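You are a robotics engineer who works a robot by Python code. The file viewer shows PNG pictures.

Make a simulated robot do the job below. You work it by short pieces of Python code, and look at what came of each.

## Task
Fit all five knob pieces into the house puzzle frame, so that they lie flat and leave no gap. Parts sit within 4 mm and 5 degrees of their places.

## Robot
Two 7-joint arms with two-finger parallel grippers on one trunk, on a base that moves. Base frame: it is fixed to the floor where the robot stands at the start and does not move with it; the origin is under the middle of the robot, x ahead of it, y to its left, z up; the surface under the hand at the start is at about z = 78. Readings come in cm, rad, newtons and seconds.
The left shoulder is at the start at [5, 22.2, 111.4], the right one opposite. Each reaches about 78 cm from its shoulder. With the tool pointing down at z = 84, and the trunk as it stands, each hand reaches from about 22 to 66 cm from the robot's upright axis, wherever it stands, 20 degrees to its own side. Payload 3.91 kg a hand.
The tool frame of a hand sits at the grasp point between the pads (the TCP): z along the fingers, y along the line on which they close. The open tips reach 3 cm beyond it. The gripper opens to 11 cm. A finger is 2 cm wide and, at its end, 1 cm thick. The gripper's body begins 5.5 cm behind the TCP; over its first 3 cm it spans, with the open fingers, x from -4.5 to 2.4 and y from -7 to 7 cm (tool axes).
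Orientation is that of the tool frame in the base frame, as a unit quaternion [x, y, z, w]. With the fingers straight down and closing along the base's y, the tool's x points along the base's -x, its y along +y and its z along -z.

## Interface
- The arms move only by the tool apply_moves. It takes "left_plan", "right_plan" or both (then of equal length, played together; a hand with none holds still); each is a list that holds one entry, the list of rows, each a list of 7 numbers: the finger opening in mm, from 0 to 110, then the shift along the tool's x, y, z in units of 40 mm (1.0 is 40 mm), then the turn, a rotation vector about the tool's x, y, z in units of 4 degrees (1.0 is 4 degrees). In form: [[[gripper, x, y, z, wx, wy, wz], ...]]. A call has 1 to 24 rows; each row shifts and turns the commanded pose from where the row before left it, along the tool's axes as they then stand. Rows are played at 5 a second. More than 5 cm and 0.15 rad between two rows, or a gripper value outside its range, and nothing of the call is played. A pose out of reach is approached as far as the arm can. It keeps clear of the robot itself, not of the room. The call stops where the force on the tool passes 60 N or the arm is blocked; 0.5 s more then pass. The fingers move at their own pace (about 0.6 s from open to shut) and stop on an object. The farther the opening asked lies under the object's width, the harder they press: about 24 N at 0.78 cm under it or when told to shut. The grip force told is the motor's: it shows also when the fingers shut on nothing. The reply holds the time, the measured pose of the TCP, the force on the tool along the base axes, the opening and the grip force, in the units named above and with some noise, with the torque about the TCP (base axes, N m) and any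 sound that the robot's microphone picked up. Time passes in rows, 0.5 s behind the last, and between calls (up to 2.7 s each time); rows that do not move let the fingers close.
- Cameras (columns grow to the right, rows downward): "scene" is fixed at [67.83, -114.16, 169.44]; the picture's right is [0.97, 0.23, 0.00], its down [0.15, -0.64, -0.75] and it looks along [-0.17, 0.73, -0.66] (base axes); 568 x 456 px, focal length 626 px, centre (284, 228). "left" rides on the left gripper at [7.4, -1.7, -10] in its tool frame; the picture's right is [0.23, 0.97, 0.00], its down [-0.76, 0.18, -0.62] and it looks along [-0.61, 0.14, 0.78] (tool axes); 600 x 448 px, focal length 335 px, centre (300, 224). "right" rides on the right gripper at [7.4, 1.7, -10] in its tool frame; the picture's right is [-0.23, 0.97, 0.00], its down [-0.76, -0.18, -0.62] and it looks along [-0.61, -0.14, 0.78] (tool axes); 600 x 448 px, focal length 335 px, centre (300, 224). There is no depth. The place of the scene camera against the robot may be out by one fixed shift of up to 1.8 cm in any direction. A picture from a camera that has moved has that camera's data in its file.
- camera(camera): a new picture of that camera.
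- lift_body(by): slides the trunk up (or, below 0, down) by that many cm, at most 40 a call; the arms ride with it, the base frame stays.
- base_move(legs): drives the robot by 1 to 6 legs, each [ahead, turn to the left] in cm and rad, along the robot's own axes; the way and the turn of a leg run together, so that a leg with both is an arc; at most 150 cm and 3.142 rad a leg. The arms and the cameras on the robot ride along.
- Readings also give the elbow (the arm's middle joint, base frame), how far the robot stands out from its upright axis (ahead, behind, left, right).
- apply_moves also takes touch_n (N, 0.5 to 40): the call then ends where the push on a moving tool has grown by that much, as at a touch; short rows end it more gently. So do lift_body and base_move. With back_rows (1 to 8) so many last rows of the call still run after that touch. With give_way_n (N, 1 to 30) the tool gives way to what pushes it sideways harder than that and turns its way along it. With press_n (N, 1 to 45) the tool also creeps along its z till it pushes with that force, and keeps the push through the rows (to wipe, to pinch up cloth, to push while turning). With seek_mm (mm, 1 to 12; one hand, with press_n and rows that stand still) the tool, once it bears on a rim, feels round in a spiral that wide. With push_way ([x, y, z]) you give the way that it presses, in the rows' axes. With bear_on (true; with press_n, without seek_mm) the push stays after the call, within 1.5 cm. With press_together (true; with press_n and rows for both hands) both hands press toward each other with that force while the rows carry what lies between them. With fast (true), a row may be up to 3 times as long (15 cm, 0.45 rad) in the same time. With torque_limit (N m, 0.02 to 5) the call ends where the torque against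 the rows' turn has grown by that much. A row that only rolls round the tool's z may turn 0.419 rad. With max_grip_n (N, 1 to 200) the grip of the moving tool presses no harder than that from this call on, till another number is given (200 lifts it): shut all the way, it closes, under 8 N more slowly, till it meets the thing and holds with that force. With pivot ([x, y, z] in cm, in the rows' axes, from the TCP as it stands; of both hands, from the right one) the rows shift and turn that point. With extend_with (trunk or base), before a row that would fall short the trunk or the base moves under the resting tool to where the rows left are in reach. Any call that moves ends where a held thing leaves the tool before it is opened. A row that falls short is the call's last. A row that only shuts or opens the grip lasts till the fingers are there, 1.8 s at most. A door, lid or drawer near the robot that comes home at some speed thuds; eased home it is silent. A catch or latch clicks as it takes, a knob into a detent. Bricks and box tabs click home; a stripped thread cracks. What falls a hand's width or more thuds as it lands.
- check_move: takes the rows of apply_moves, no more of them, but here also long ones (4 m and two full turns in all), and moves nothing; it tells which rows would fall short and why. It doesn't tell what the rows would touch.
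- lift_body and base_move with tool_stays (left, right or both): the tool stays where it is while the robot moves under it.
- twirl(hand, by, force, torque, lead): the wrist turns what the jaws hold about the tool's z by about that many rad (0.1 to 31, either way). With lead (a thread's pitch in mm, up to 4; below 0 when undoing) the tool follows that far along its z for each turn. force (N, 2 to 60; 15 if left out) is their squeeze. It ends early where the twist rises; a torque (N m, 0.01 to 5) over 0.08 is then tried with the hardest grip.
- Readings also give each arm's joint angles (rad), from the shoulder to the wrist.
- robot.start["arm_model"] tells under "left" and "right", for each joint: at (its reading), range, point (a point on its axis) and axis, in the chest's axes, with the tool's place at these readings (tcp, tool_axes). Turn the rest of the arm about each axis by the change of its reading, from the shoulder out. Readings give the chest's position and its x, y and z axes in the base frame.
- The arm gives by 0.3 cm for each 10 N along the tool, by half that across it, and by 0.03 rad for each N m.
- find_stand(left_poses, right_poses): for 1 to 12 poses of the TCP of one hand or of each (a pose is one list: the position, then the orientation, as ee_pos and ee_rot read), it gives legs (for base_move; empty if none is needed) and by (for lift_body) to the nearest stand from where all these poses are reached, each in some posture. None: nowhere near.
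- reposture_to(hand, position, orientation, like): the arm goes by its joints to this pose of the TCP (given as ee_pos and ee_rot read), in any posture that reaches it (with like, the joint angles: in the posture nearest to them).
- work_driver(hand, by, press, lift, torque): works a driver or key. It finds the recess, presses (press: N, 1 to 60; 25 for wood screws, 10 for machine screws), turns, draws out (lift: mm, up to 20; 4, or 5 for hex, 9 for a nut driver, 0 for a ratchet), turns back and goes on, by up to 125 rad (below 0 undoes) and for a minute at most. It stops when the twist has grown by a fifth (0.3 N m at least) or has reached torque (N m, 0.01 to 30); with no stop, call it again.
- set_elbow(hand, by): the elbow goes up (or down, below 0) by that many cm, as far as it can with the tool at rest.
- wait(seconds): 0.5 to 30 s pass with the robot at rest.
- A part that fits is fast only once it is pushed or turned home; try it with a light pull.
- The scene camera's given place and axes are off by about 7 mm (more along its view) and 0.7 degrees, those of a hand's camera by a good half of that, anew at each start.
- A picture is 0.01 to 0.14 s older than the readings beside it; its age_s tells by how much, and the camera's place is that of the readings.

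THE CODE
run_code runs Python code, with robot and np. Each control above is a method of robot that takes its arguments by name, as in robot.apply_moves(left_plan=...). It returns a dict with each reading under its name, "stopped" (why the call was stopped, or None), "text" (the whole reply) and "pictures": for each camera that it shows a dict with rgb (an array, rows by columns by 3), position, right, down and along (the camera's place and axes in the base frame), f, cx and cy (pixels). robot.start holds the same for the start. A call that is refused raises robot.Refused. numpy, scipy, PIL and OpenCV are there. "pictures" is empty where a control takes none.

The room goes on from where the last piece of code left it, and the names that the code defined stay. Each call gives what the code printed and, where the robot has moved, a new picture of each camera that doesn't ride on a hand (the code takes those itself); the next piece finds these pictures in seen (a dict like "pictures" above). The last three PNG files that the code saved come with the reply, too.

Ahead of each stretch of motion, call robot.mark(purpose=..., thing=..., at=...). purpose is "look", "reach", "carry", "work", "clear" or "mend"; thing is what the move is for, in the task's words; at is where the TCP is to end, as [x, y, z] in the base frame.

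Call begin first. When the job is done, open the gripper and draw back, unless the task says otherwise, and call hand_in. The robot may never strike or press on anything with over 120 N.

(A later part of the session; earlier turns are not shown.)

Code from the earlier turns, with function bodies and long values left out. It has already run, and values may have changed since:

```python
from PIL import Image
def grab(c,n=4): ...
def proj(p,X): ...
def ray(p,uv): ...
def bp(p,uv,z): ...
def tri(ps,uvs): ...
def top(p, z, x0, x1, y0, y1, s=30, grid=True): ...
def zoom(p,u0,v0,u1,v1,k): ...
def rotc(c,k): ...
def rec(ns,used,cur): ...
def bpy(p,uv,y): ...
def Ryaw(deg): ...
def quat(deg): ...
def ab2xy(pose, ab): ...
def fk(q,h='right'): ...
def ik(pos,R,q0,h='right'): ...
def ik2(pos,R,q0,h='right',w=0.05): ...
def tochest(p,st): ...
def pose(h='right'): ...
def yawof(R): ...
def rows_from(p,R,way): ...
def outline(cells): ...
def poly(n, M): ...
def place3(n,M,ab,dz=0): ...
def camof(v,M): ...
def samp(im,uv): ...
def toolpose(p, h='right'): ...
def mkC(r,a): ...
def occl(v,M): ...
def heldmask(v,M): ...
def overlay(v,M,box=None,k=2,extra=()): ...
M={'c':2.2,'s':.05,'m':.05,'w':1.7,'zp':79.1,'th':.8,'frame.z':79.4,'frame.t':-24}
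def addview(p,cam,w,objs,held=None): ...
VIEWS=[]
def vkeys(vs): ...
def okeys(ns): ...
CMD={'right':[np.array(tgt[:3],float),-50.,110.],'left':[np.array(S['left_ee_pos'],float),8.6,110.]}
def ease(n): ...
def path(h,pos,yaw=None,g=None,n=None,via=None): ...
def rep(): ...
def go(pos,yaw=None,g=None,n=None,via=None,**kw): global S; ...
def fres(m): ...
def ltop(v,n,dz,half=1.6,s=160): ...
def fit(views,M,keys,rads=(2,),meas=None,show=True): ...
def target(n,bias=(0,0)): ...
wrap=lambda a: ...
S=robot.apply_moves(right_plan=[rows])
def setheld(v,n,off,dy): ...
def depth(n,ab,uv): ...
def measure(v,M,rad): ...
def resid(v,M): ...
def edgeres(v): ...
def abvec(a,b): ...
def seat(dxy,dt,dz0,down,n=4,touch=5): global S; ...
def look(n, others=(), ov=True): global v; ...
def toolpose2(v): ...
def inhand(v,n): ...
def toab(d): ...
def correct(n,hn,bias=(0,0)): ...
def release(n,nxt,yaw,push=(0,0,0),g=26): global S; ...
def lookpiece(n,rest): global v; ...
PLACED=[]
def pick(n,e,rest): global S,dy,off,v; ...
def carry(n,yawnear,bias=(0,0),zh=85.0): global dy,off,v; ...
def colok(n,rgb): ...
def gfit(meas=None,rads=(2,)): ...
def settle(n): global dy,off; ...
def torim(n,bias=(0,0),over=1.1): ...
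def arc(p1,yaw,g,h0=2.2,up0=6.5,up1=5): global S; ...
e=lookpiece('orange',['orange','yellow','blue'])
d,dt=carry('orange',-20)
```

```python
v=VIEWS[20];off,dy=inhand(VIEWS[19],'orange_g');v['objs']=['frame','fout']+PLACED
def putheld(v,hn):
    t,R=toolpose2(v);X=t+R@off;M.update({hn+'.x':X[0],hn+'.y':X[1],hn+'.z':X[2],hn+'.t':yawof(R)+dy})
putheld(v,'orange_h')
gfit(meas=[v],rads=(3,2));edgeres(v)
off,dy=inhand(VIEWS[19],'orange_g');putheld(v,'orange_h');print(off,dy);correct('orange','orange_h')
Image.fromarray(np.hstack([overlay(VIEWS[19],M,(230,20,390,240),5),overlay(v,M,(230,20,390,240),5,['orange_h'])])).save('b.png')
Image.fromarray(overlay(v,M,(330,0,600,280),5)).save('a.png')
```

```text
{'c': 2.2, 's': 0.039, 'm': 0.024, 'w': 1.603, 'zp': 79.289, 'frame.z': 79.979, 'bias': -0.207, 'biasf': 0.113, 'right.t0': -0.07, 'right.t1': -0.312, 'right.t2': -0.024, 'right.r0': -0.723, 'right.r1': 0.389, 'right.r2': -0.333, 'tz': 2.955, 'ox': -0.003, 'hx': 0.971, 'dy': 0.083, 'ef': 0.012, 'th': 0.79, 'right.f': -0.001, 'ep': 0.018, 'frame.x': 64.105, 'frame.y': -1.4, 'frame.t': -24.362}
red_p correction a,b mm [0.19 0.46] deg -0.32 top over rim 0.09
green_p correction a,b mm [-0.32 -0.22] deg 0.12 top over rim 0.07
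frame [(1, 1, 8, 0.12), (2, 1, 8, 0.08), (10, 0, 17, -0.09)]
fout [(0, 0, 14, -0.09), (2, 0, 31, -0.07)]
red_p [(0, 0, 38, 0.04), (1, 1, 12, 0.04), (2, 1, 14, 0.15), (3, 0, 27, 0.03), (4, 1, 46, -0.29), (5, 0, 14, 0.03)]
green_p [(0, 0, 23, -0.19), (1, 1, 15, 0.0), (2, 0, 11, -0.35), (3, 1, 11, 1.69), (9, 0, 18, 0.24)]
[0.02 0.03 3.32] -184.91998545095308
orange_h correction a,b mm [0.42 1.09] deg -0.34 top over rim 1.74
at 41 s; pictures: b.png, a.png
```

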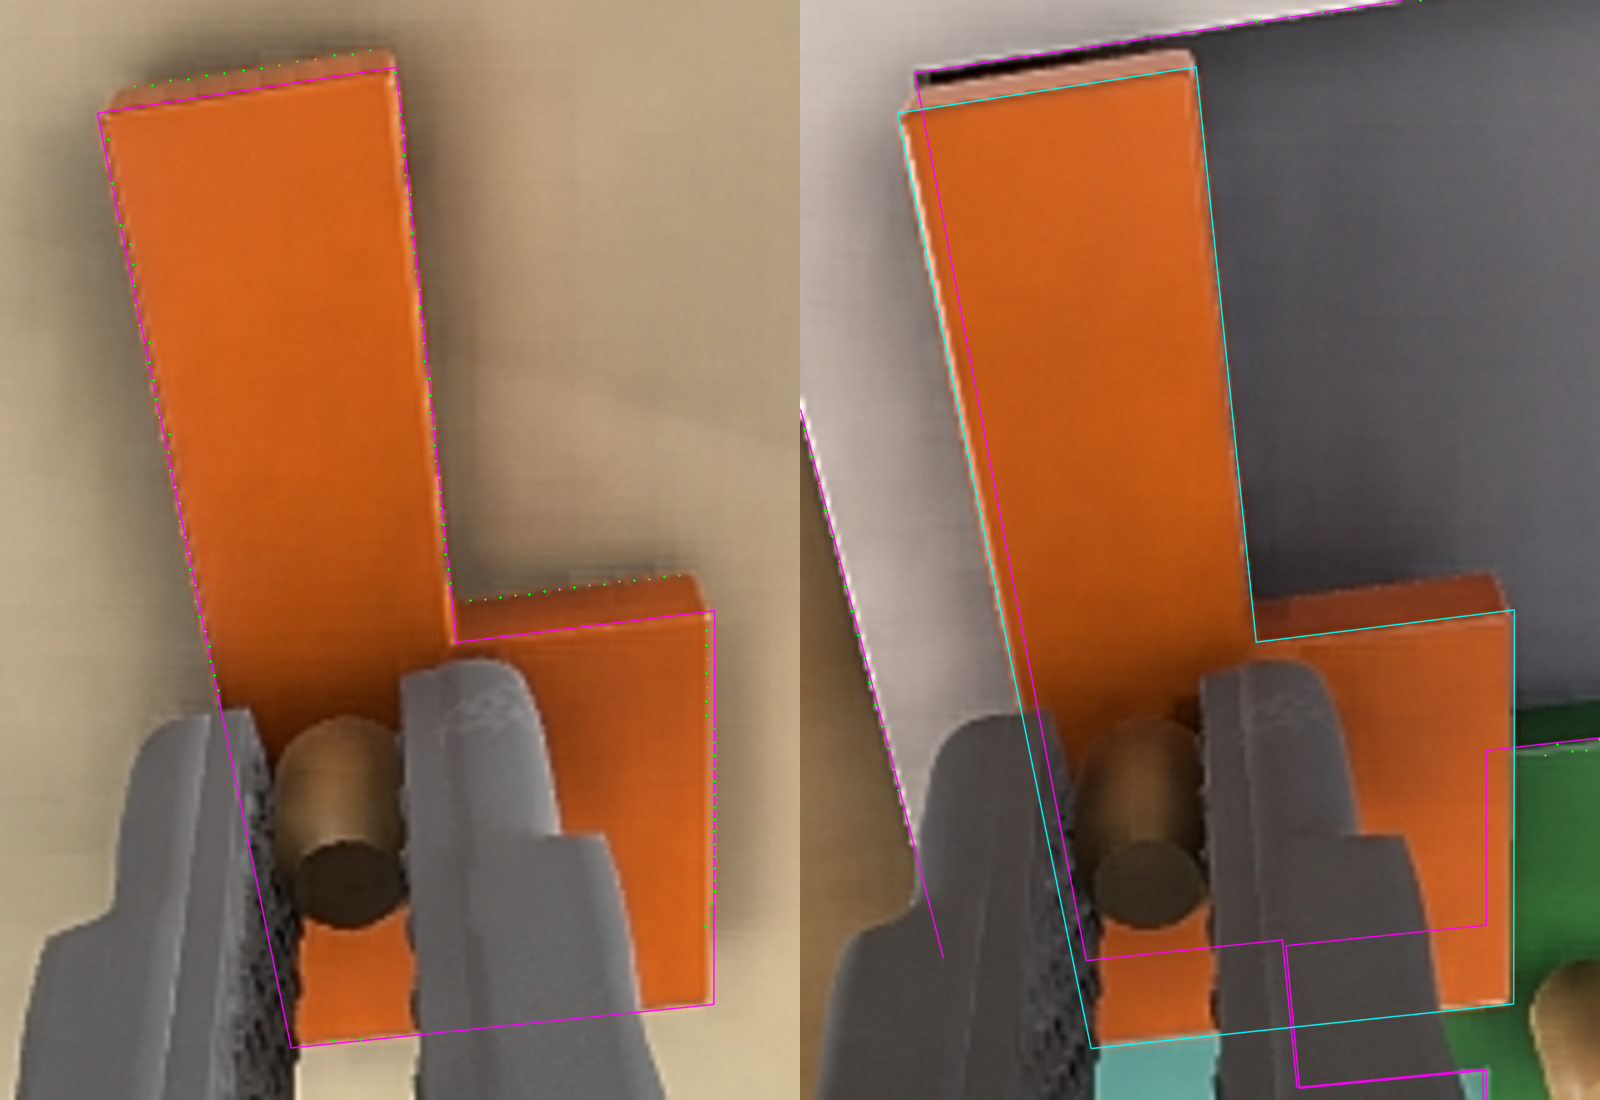

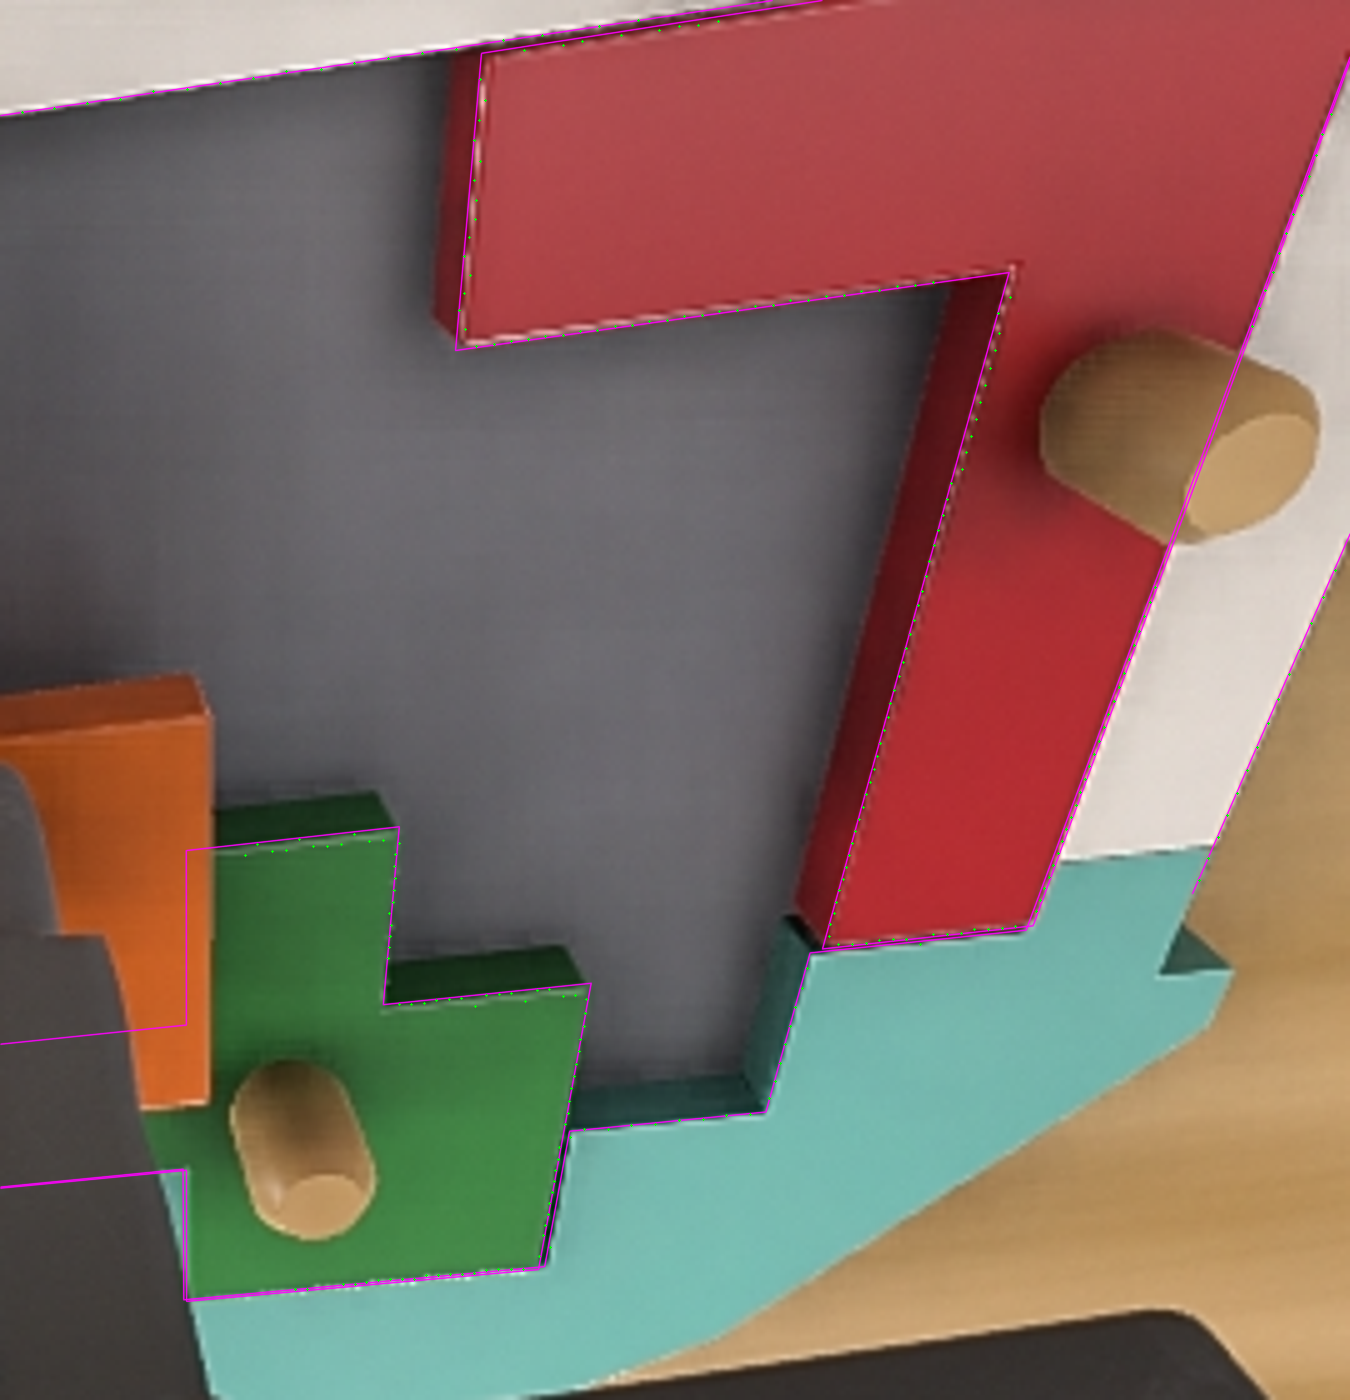

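```python
def torim(n,bias=(0,0),over=1.15,gain=.8,gy=.5):
    hn=n+'_m';putheld(VIEWS[-1],hn);d,dt=correct(n,hn,bias);c=CMD['right']
    go(c[0]+[d[0]*gain,d[1]*gain,M['frame.z']+over-M[hn+'.z']],c[1]+dt*gy,n=2)
    look(n,PLACED);return correct(n,v['held'],bias)
d,dt=torim('orange',(.0,0))
```

```text
orange_m correction a,b mm [0.42 1.09] deg -0.34 top over rim 1.74
stop: None | t 41.2 pos [60.7, -6.18, 84.54] yaw -19.23 rot [0.167, 0.986, 0.0, -0.002] F [-0.6, -0.3, -0.6] M [-0.03, 0.0, -0.04] w 1.16 grip 24.0 q [1.23, 0.656, -1.401, 1.791, -1.84, 1.588, -1.546] chest [16.29, 1.17, 111.46] | cmd [60.77 -6.1  84.41] -19.6 []
tcp [60.79 -6.01 84.51] cmd [60.77 -6.1  84.41] n 291 res 0.18
orange_21 correction a,b mm [-0.44  0.45] deg -0.22 top over rim 1.21
orange_21 correction a,b mm [-0.44  0.45] deg -0.22 top over rim 1.21
at 41 s; pictures: scene, a.png
```

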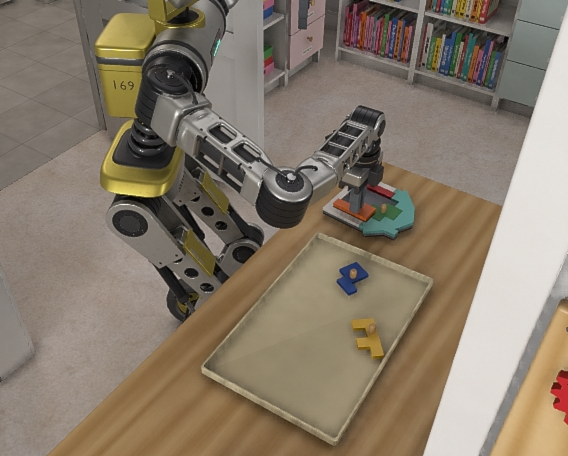

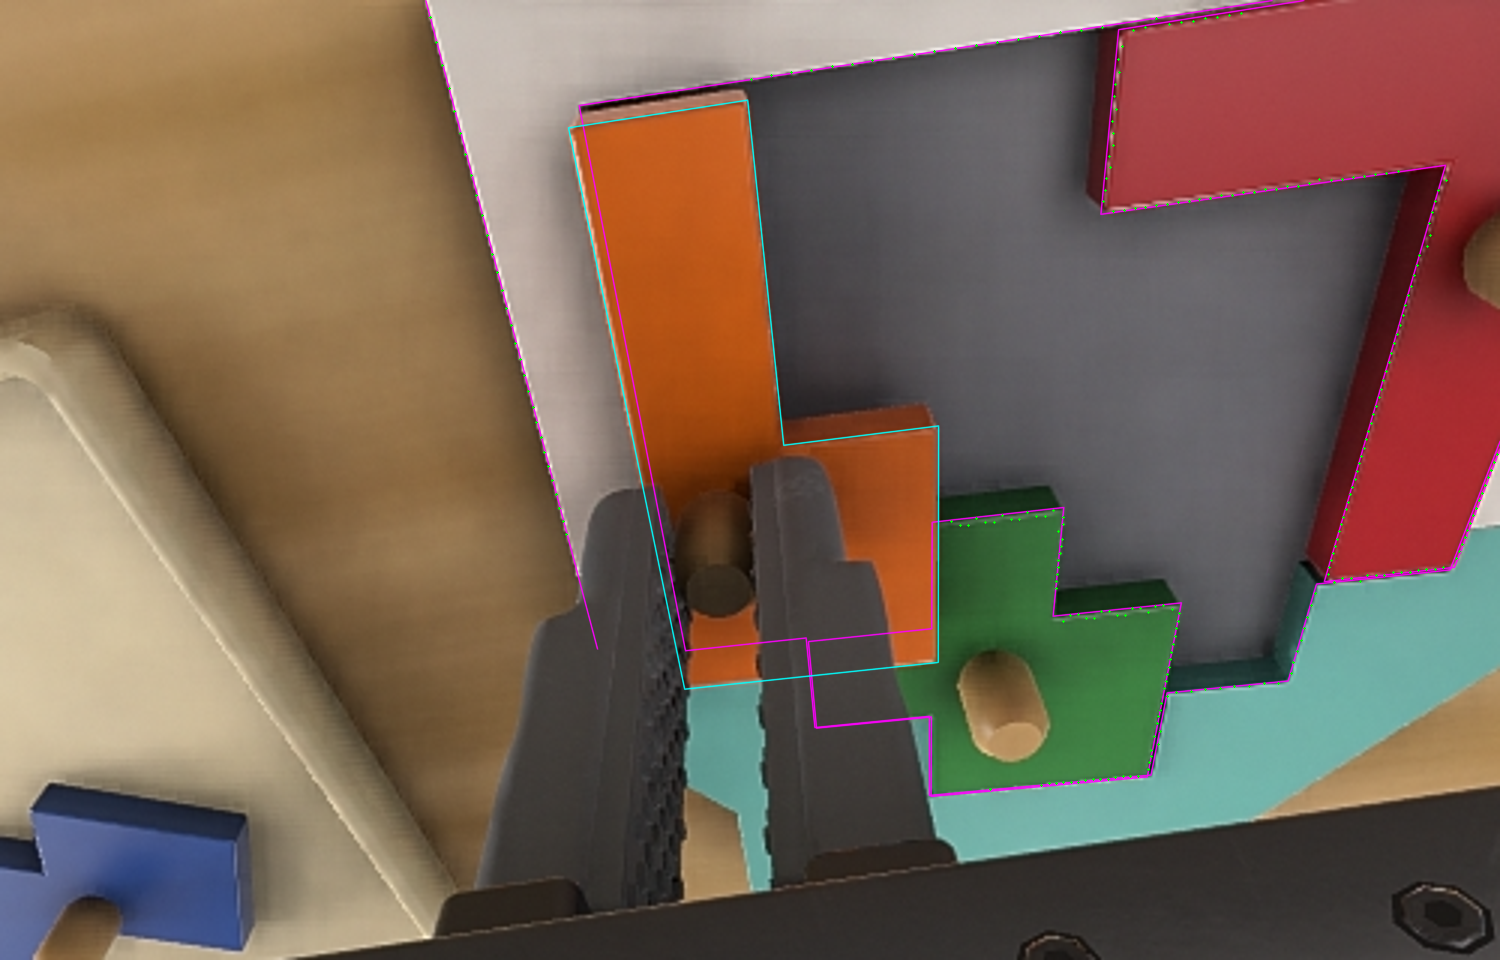

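```python
seat(d*.8,dt*.8,-.1,1.08)
d,dt=look('orange',PLACED)
```

```text
stop: stopped in row 5 (right hand): the force on the tool changed by as much as was asked; the commanded pose now lies on the row's line, as far along as the tool got | t 42.7 pos [60.8, -5.99, 84.17] yaw -19.70 rot [0.171, 0.985, 0.001, -0.001] F [0.3, 0.3, 0.4] M [0.01, 0.01, 0.0] w 1.16 grip 24.6 q [1.225, 0.654, -1.403, 1.787, -1.845, 1.583, -1.539] chest [16.28, 1.17, 111.45] | cmd [60.81 -6.09 84.17] -19.77 []
tcp [60.8  -6.02 84.21] cmd [60.81 -6.09 84.17] n 280 res 0.15
orange_22 correction a,b mm [-0.47  0.33] deg 0.29 top over rim 0.9
at 43 s; pictures: scene, a.png
```

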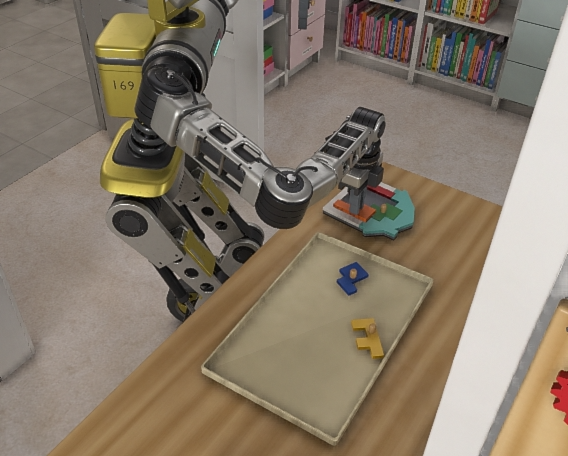

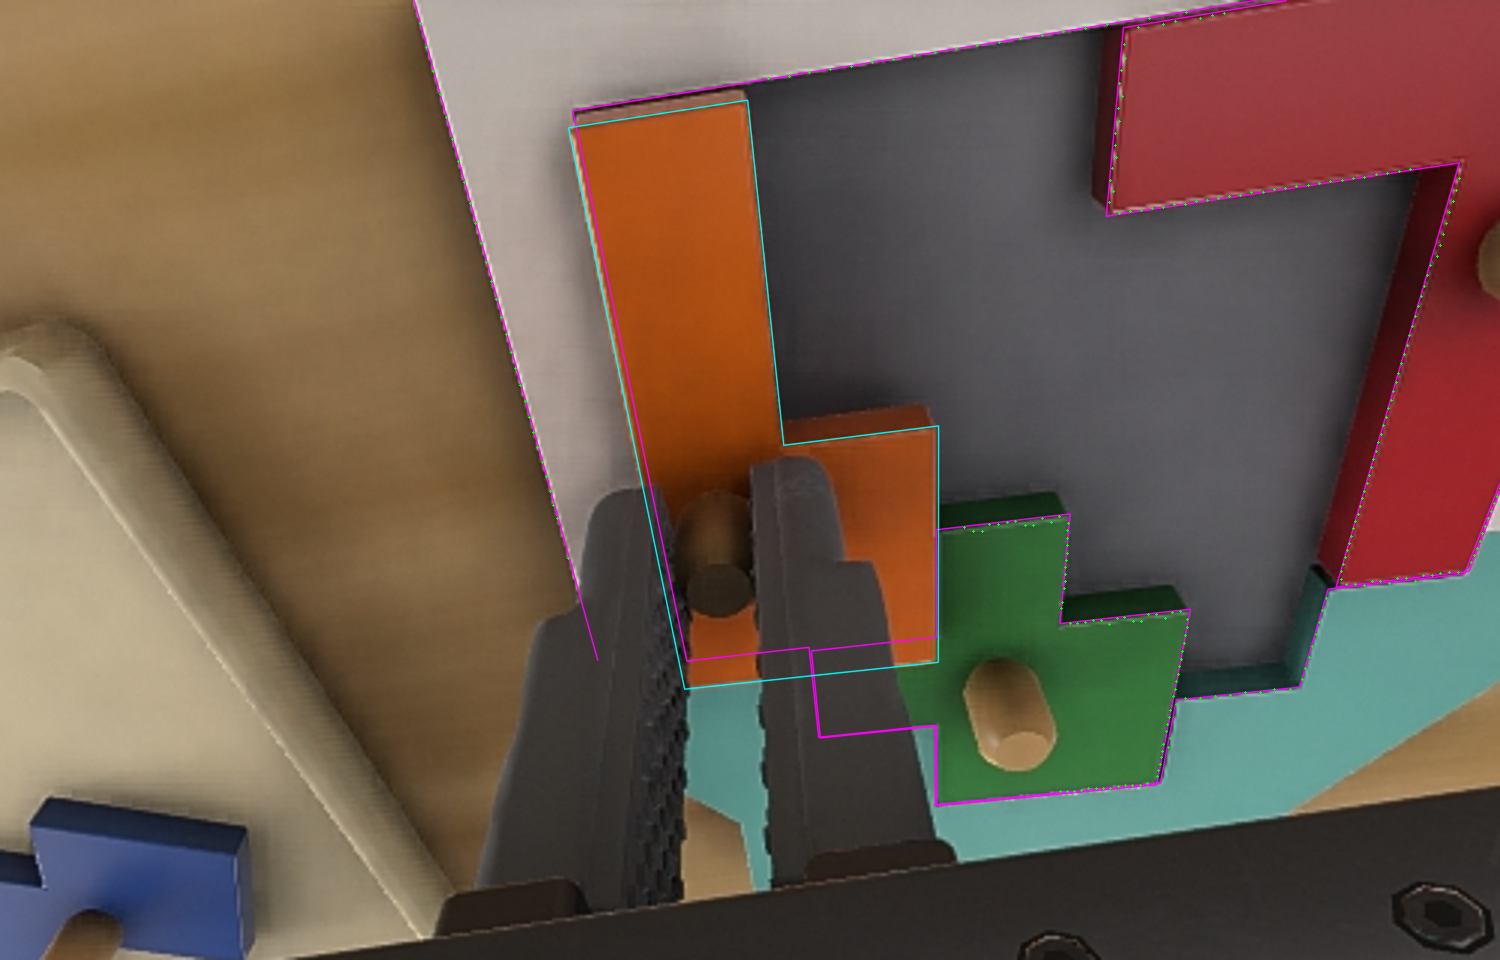

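```python
Image.fromarray(np.hstack([zoom(v['p'],240,15,320,65,10),zoom(v['p'],330,140,410,190,10)])).save('b.png')
seat(abvec(-.06,.015),.15,.0,.9)
d,dt=look('orange',PLACED)
```

```text
stop: None | t 44.2 pos [60.86, -6.03, 83.33] yaw -19.70 rot [0.171, 0.985, 0.001, -0.001] F [0.0, -1.8, 2.2] M [0.03, 0.05, 0.01] w 1.16 grip 24.2 q [1.213, 0.649, -1.41, 1.773, -1.859, 1.567, -1.546] chest [16.27, 1.16, 111.46] | cmd [60.85 -6.04 83.27] -19.62 []
tcp [60.91 -5.95 83.4 ] cmd [60.85 -6.04 83.27] n 282 res 0.17
orange_23 correction a,b mm [ 0.71 -0.34] deg 0.25 top over rim 0.1
at 44 s; pictures: scene, b.png, a.png
```

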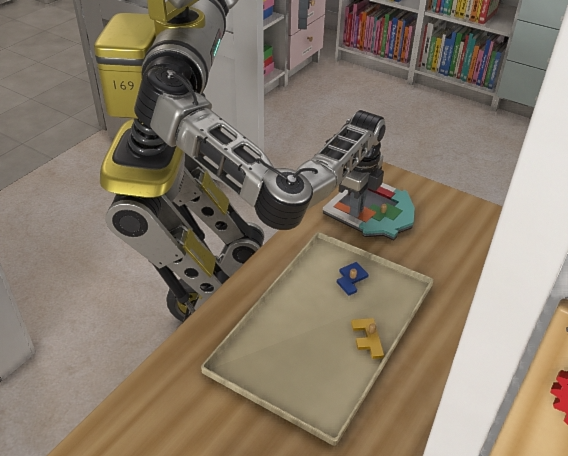

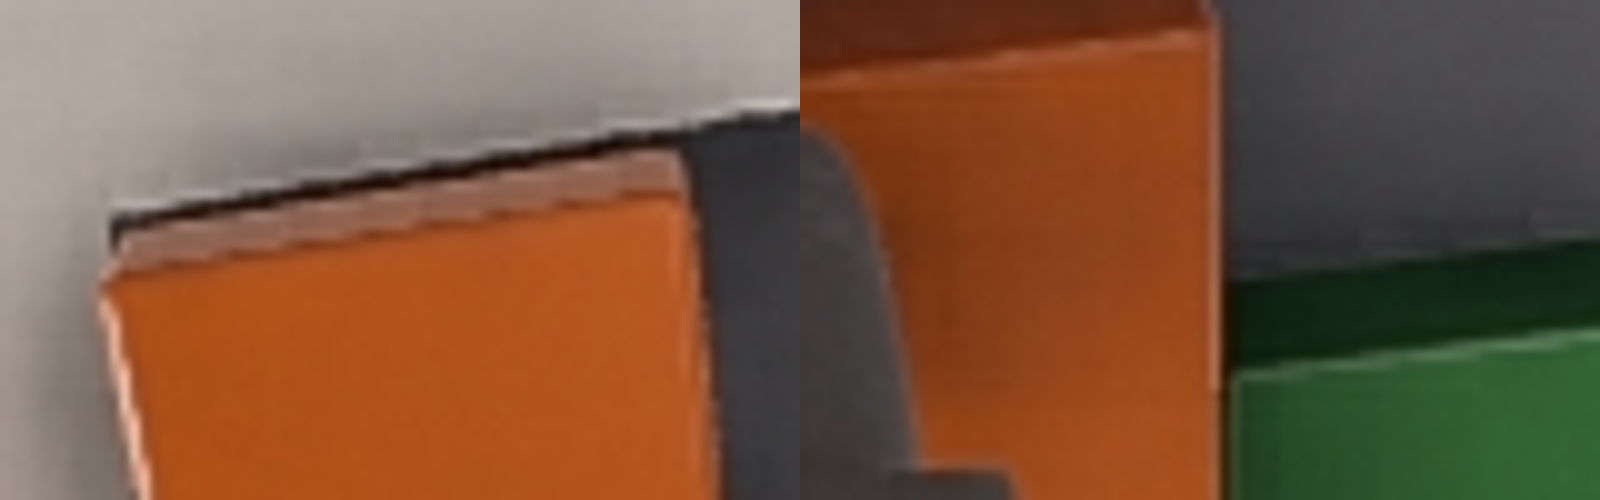

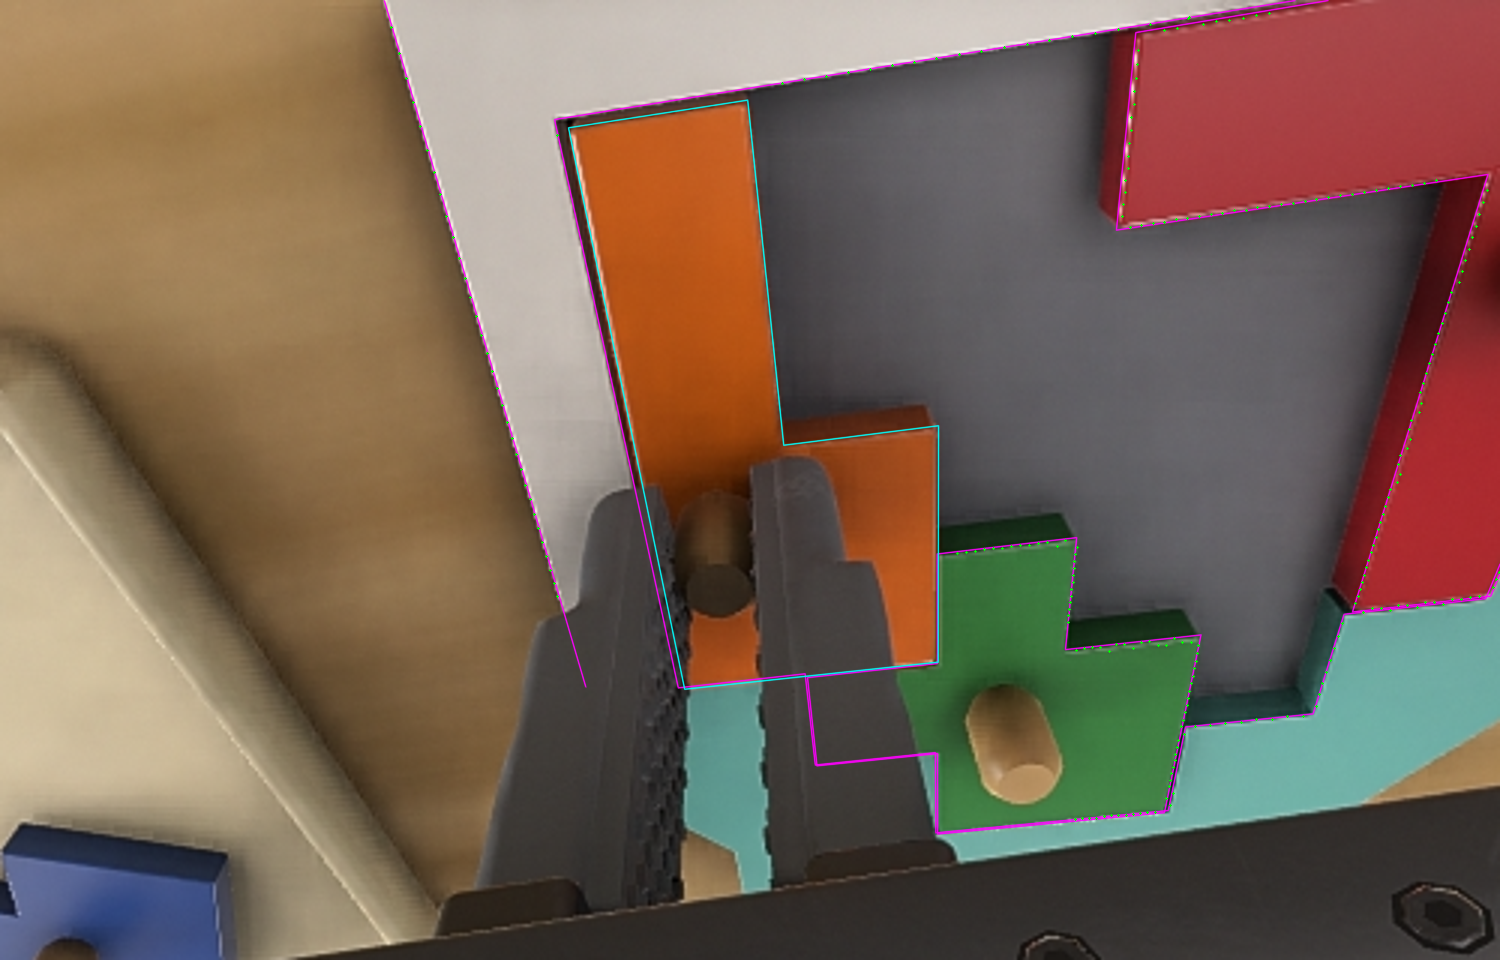

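```python
def release(n,nxt,yaw,push=(0,0,0),dyaw=0,g=26):
    global S
    p0,y0,_=CMD['right'];p1=p0+np.array(push);y1=y0+dyaw
    robot.mark(purpose='clear',thing=n+' knob piece',at=[float(p1[0]),float(p1[1]),float(p1[2])])
    way=([(p1,Ryaw(y1),0)]*2 if np.any(push) else [])+[(p1,Ryaw(y1),g)]
    S=robot.apply_moves(right_plan=[rows_from(p0,Ryaw(y0),way)]);CMD['right']=[p1,y1,g];rep()
    xy,th=target(n);M.update({n+'_p.x':xy[0],n+'_p.y':xy[1],n+'_p.t':th,n+'_p.z':M['frame.z']+.09});PLACED.append(n+'_p')
    vv=addview(grab('right',1),'right',S['right_width'],['frame','fout']+PLACED)
    fit([vv],M,vkeys([vv]),rads=(6,3),show=False);fit([vv],M,vkeys([vv])+okeys([n+'_p']),rads=(3,2),show=False);correct(n,n+'_p')
    Image.fromarray(zoom(vv['p'],60,0,560,320,3)).save('b.png')
    if nxt:
        robot.mark(purpose='reach',thing=nxt+' knob piece',at=[M[nxt+'.x'],M[nxt+'.y'],82.6])
        arc([M[nxt+'.x']-.05,M[nxt+'.y']-.02,86.0],yaw,32)
release('orange','yellow',-146,push=(*abvec(.12,0),.05),dyaw=.25)
e=lookpiece('yellow',['yellow','blue'])
```

```text
stop: None | t 45.1 pos [60.7, -6.17, 83.18] yaw -19.34 rot [0.168, 0.986, 0.003, 0.0] F [0.7, 0.2, -0.5] M [-0.02, 0.03, 0.03] w 2.58 grip 0.0 q [1.21, 0.658, -1.412, 1.782, -1.861, 1.562, -1.55] chest [16.29, 1.17, 111.45] | cmd [60.8  -6.15 83.32] -19.37 []
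orange_p correction a,b mm [-0.17 -0.19] deg -0.09 top over rim 0.09
rows 18
stop: None | t 49.1 pos [68.66, -37.97, 85.91] yaw -145.92 rot [0.956, 0.293, 0.001, -0.001] F [-0.2, -0.1, 0.4] M [0.01, -0.03, 0.03] w 3.19 grip 0.0 q [1.138, 1.176, -1.178, 1.356, -1.724, 1.525, -0.297] chest [16.29, 1.17, 111.46] | cmd [ 68.39 -37.95  86.  ] -146 []
tcp [ 68.63 -37.91  86.04] knob minus tcp mm [-1.9  -0.26] res 0.12
at 49 s; pictures: scene, b.png, a.png
```

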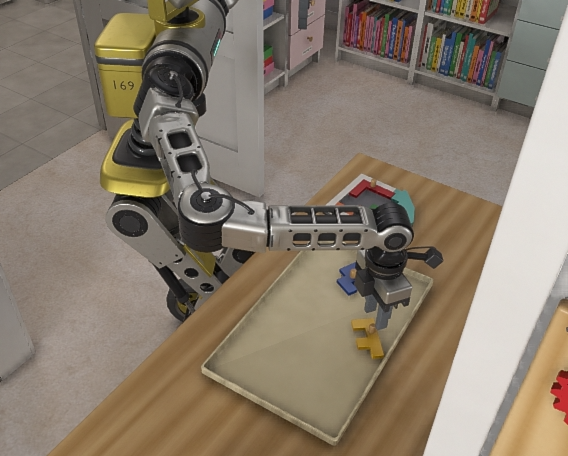

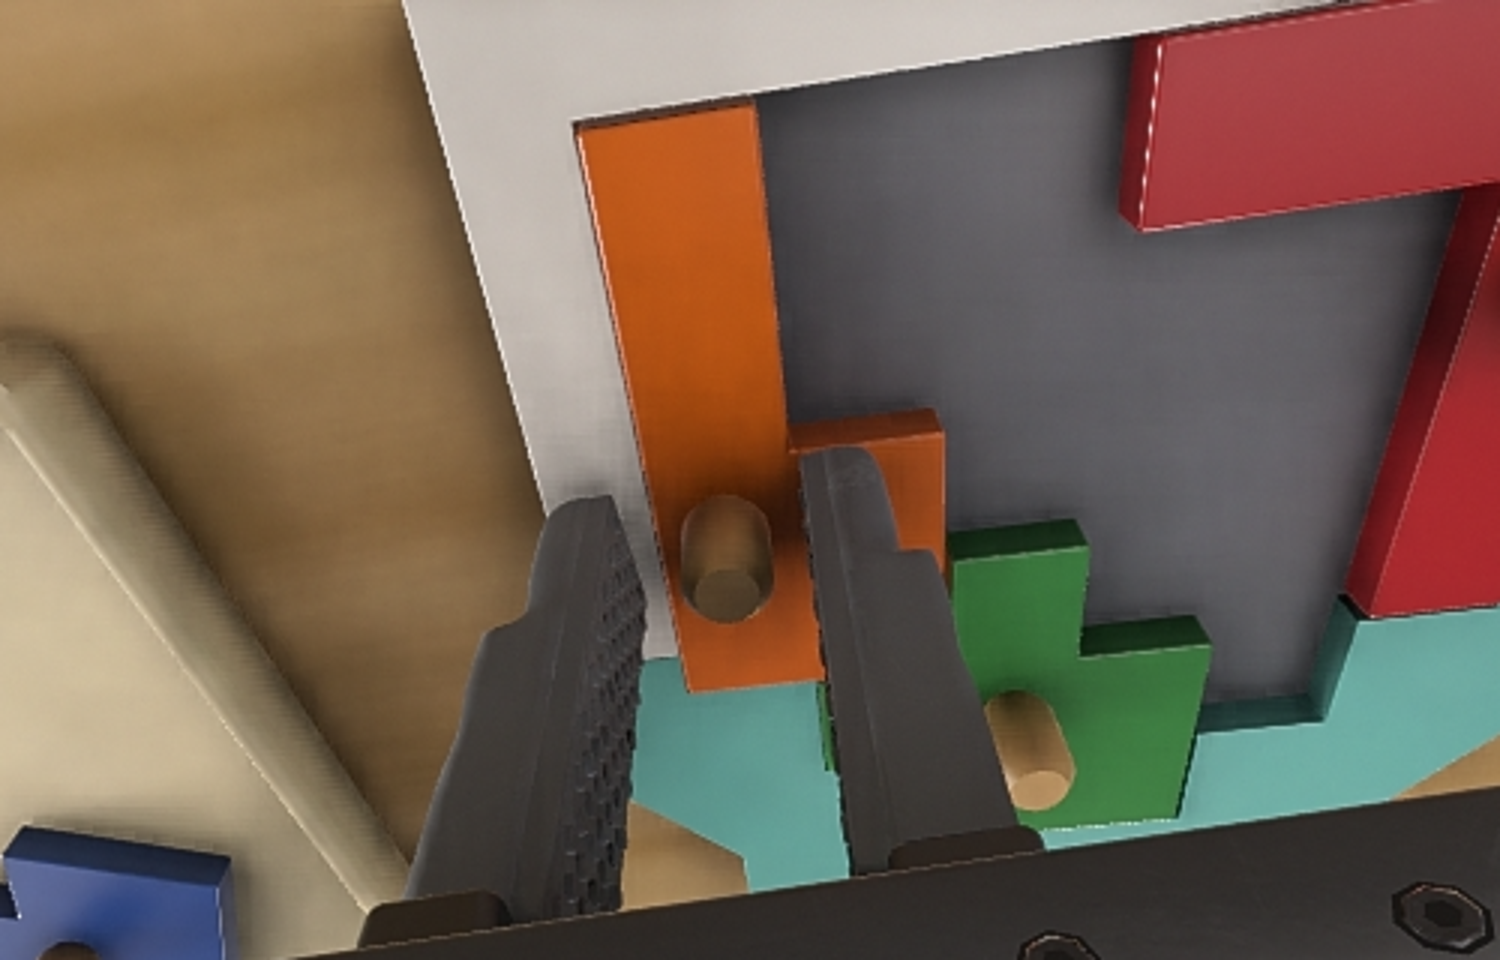

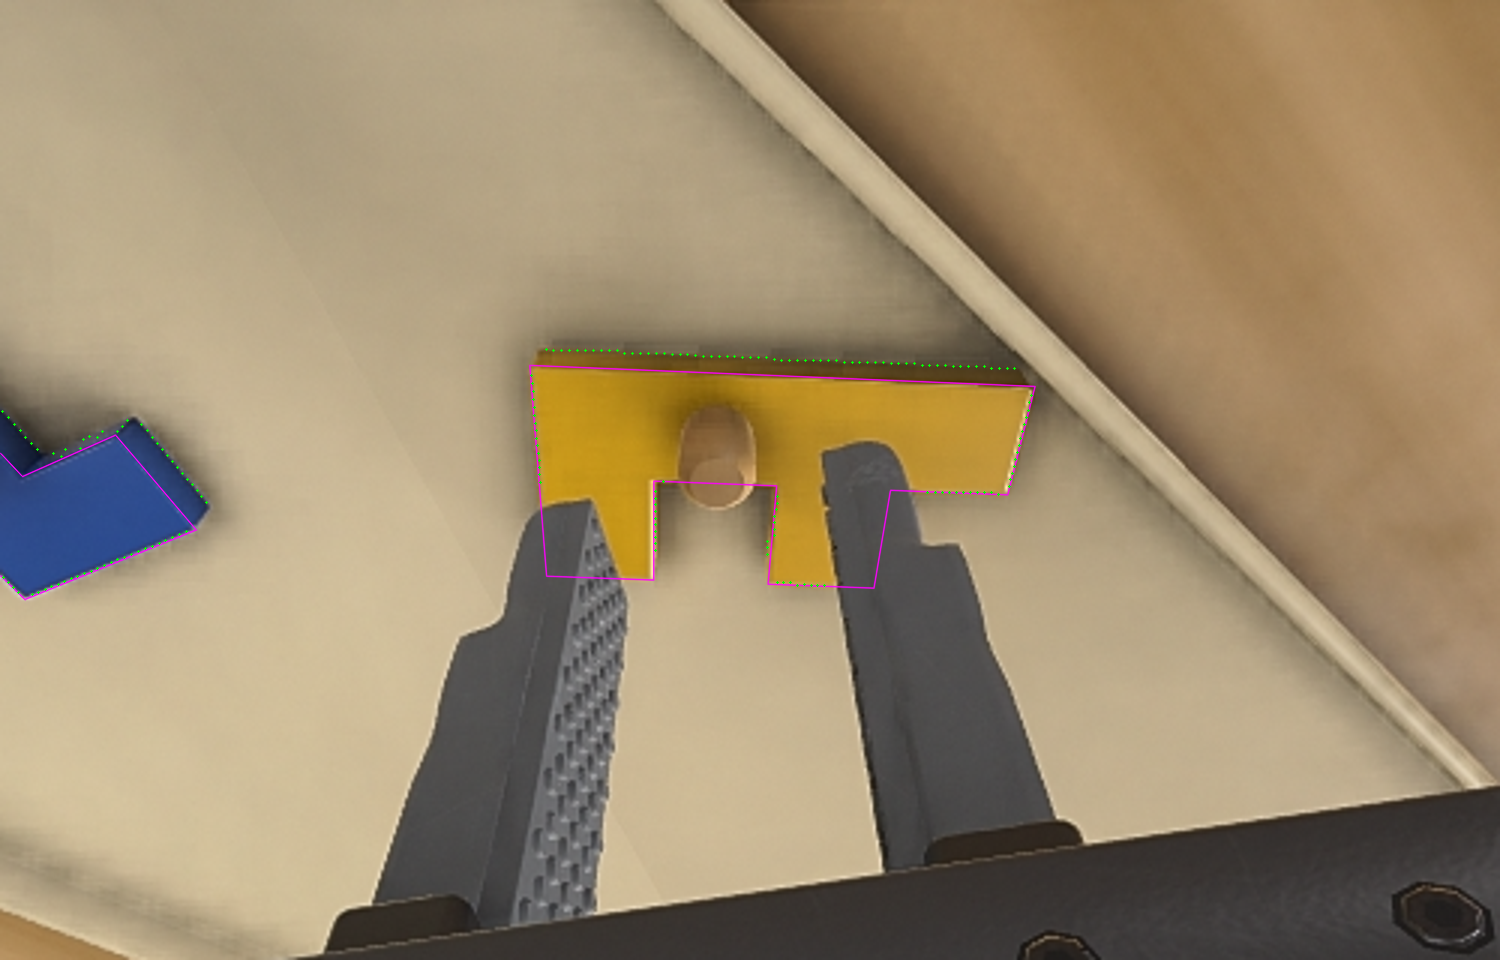

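```python
def arc(p1,yaw,g,h0=2.2,up0=6.5,up1=5):
    global S
    p0,y0,g0=CMD['right'];p1=np.array(p1,float);a=p0+[0,0,h0]
    t=np.linspace(0,1,300)[:,None];bz=(1-t)**3*a+3*t*(1-t)**2*(a+[0,0,up0])+3*t*t*(1-t)*(p1+[0,0,up1])+t**3*p1
    curve=np.r_[[p0],bz];L=np.r_[0,np.cumsum(np.linalg.norm(np.diff(curve,axis=0),axis=1))]
    n=max(8,int(L[-1]/3.6))
    while True:
        i=np.arange(n);w=np.minimum(1,np.minimum((i+1)/3.5,(n-i-.4)/5.5));ss=np.cumsum(w)/w.sum()*L[-1];way=[]
        wy=np.clip(np.minimum((i-1)/2.5,(n-i-.5)/3),0,1);fs=np.cumsum(wy)/wy.sum()
        for s,f in zip(ss,fs):
            way.append((np.array([np.interp(s,L,curve[:,k]) for k in range(3)]),Ryaw(y0+(yaw-y0)*f),g if s>8 else g0))
        rows=rows_from(p0,Ryaw(y0),way);A=np.array(rows)
        if np.linalg.norm(A[:,1:4],axis=1).max()*4<4.2 and np.abs(A[:,6]).max()*4<8.55: break
        n+=1
    print('rows',len(rows));assert len(rows)<=24
    ck=robot.check_move(right_plan=[rows])['text'];assert 'every row' in ck,ck
    S=robot.apply_moves(right_plan=[rows])
    CMD['right']=[p1,yaw,g];rep();assert not S['stopped']
def carry(n,yawnear,bias=(0,0),zh=85.0):
    xy,th=target(n,bias);yaw=yawnear+wrap(th-dy-yawnear);o=Ryaw(yaw)@off
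    p1=np.array([xy[0]-o[0]-.03,xy[1]-o[1]-.08,zh])
    robot.mark(purpose='carry',thing=n+' knob piece',at=[float(p1[0]),float(p1[1]),83.3])
    arc(p1,yaw,0,h0=2.4,up0=6,up1=5)
    return look(n,PLACED)
pick('yellow',e*.7,['blue'])
gfit(meas=VIEWS[-3:]);VG=VIEWS[-1];off,dy=inhand(VG,'yellow_g');print(off,dy,M['yellow.t'],M['yellow_g.t'])
d,dt=carry('yellow',-100)
Image.fromarray(np.vstack([overlay(VG,M,(200,120,450,240),6),overlay(v,M,(200,120,450,240),6,[v['held']])])).save('b.png')
```

```text
stop: None | t 50.8 pos [68.28, -37.99, 82.54] yaw -145.67 rot [0.955, 0.295, 0.0, -0.001] F [0.5, -0.3, -0.5] M [-0.03, -0.01, -0.02] w 1.16 grip 24.1 q [1.072, 1.162, -1.197, 1.337, -1.735, 1.44, -0.3] chest [16.29, 1.17, 111.46] | cmd [ 68.25 -37.97  82.55] -146 []
yellow_g.x 68.330±0.018; yellow_g.y -37.885±0.014; yellow_g.t 19.436±0.104
[('v26', 175, 0.1, [-0.07, 0.08, 0.09])]
in hand [-0.02  0.    3.33] 165.05030106806117 tray angle 19.247551854493707
yellow_g [(6, 0, 13, 0.05), (7, 0, 14, -0.01), (8, 2, 56, 0.02), (9, 0, 18, -0.07)]
blue [(2, 0, 12, -0.19), (3, 0, 27, 0.06), (4, 2, 14, -0.11), (5, 2, 8, 1.24), (6, 2, 13, -0.15)]
{'c': 2.199, 's': 0.044, 'm': 0.035, 'w': 1.608, 'zp': 79.3, 'frame.z': 80.0, 'bias': -0.164, 'biasf': 0.116, 'right.t0': -0.081, 'right.t1': -0.325, 'right.t2': -0.058, 'right.r0': -0.765, 'right.r1': 0.411, 'right.r2': -0.331, 'tz': 2.955, 'ox': 0.003, 'hx': 0.973, 'dy': 0.089, 'ef': 0.005, 'th': 0.798, 'right.f': -0.0, 'ep': 0.012, 'frame.x': 64.123, 'frame.y': -1.405, 'frame.t': -24.35}
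red_p correction a,b mm [0.33 0.42] deg -0.17 top over rim 0.08
green_p correction a,b mm [-0.11 -0.27] deg 0.21 top over rim 0.06
orange_p correction a,b mm [-0.2  -0.24] deg -0.06 top over rim 0.06
[-0.   0.   3.3] 165.04905765879926 19.271149972064475 19.436965502759183
rows 15
stop: None | t 54.1 pos [64.51, 1.97, 84.94] yaw -99.41 rot [0.763, 0.647, -0.001, -0.001] F [0.1, -1.1, -0.3] M [0.01, 0.0, 0.02] w 1.16 grip 24.7 q [1.253, 0.353, -1.365, 1.456, -1.876, 1.627, -0.194] chest [16.29, 1.17, 111.52] | cmd [64.45  1.98 85.  ] -99.4 []
tcp [64.58  2.02 84.89] cmd [64.45  1.98 85.  ] n 353 res 0.23
yellow_27 correction a,b mm [ 0.15 -0.97] deg 0.03 top over rim 1.59
at 54 s; pictures: scene, a.png, b.png
```

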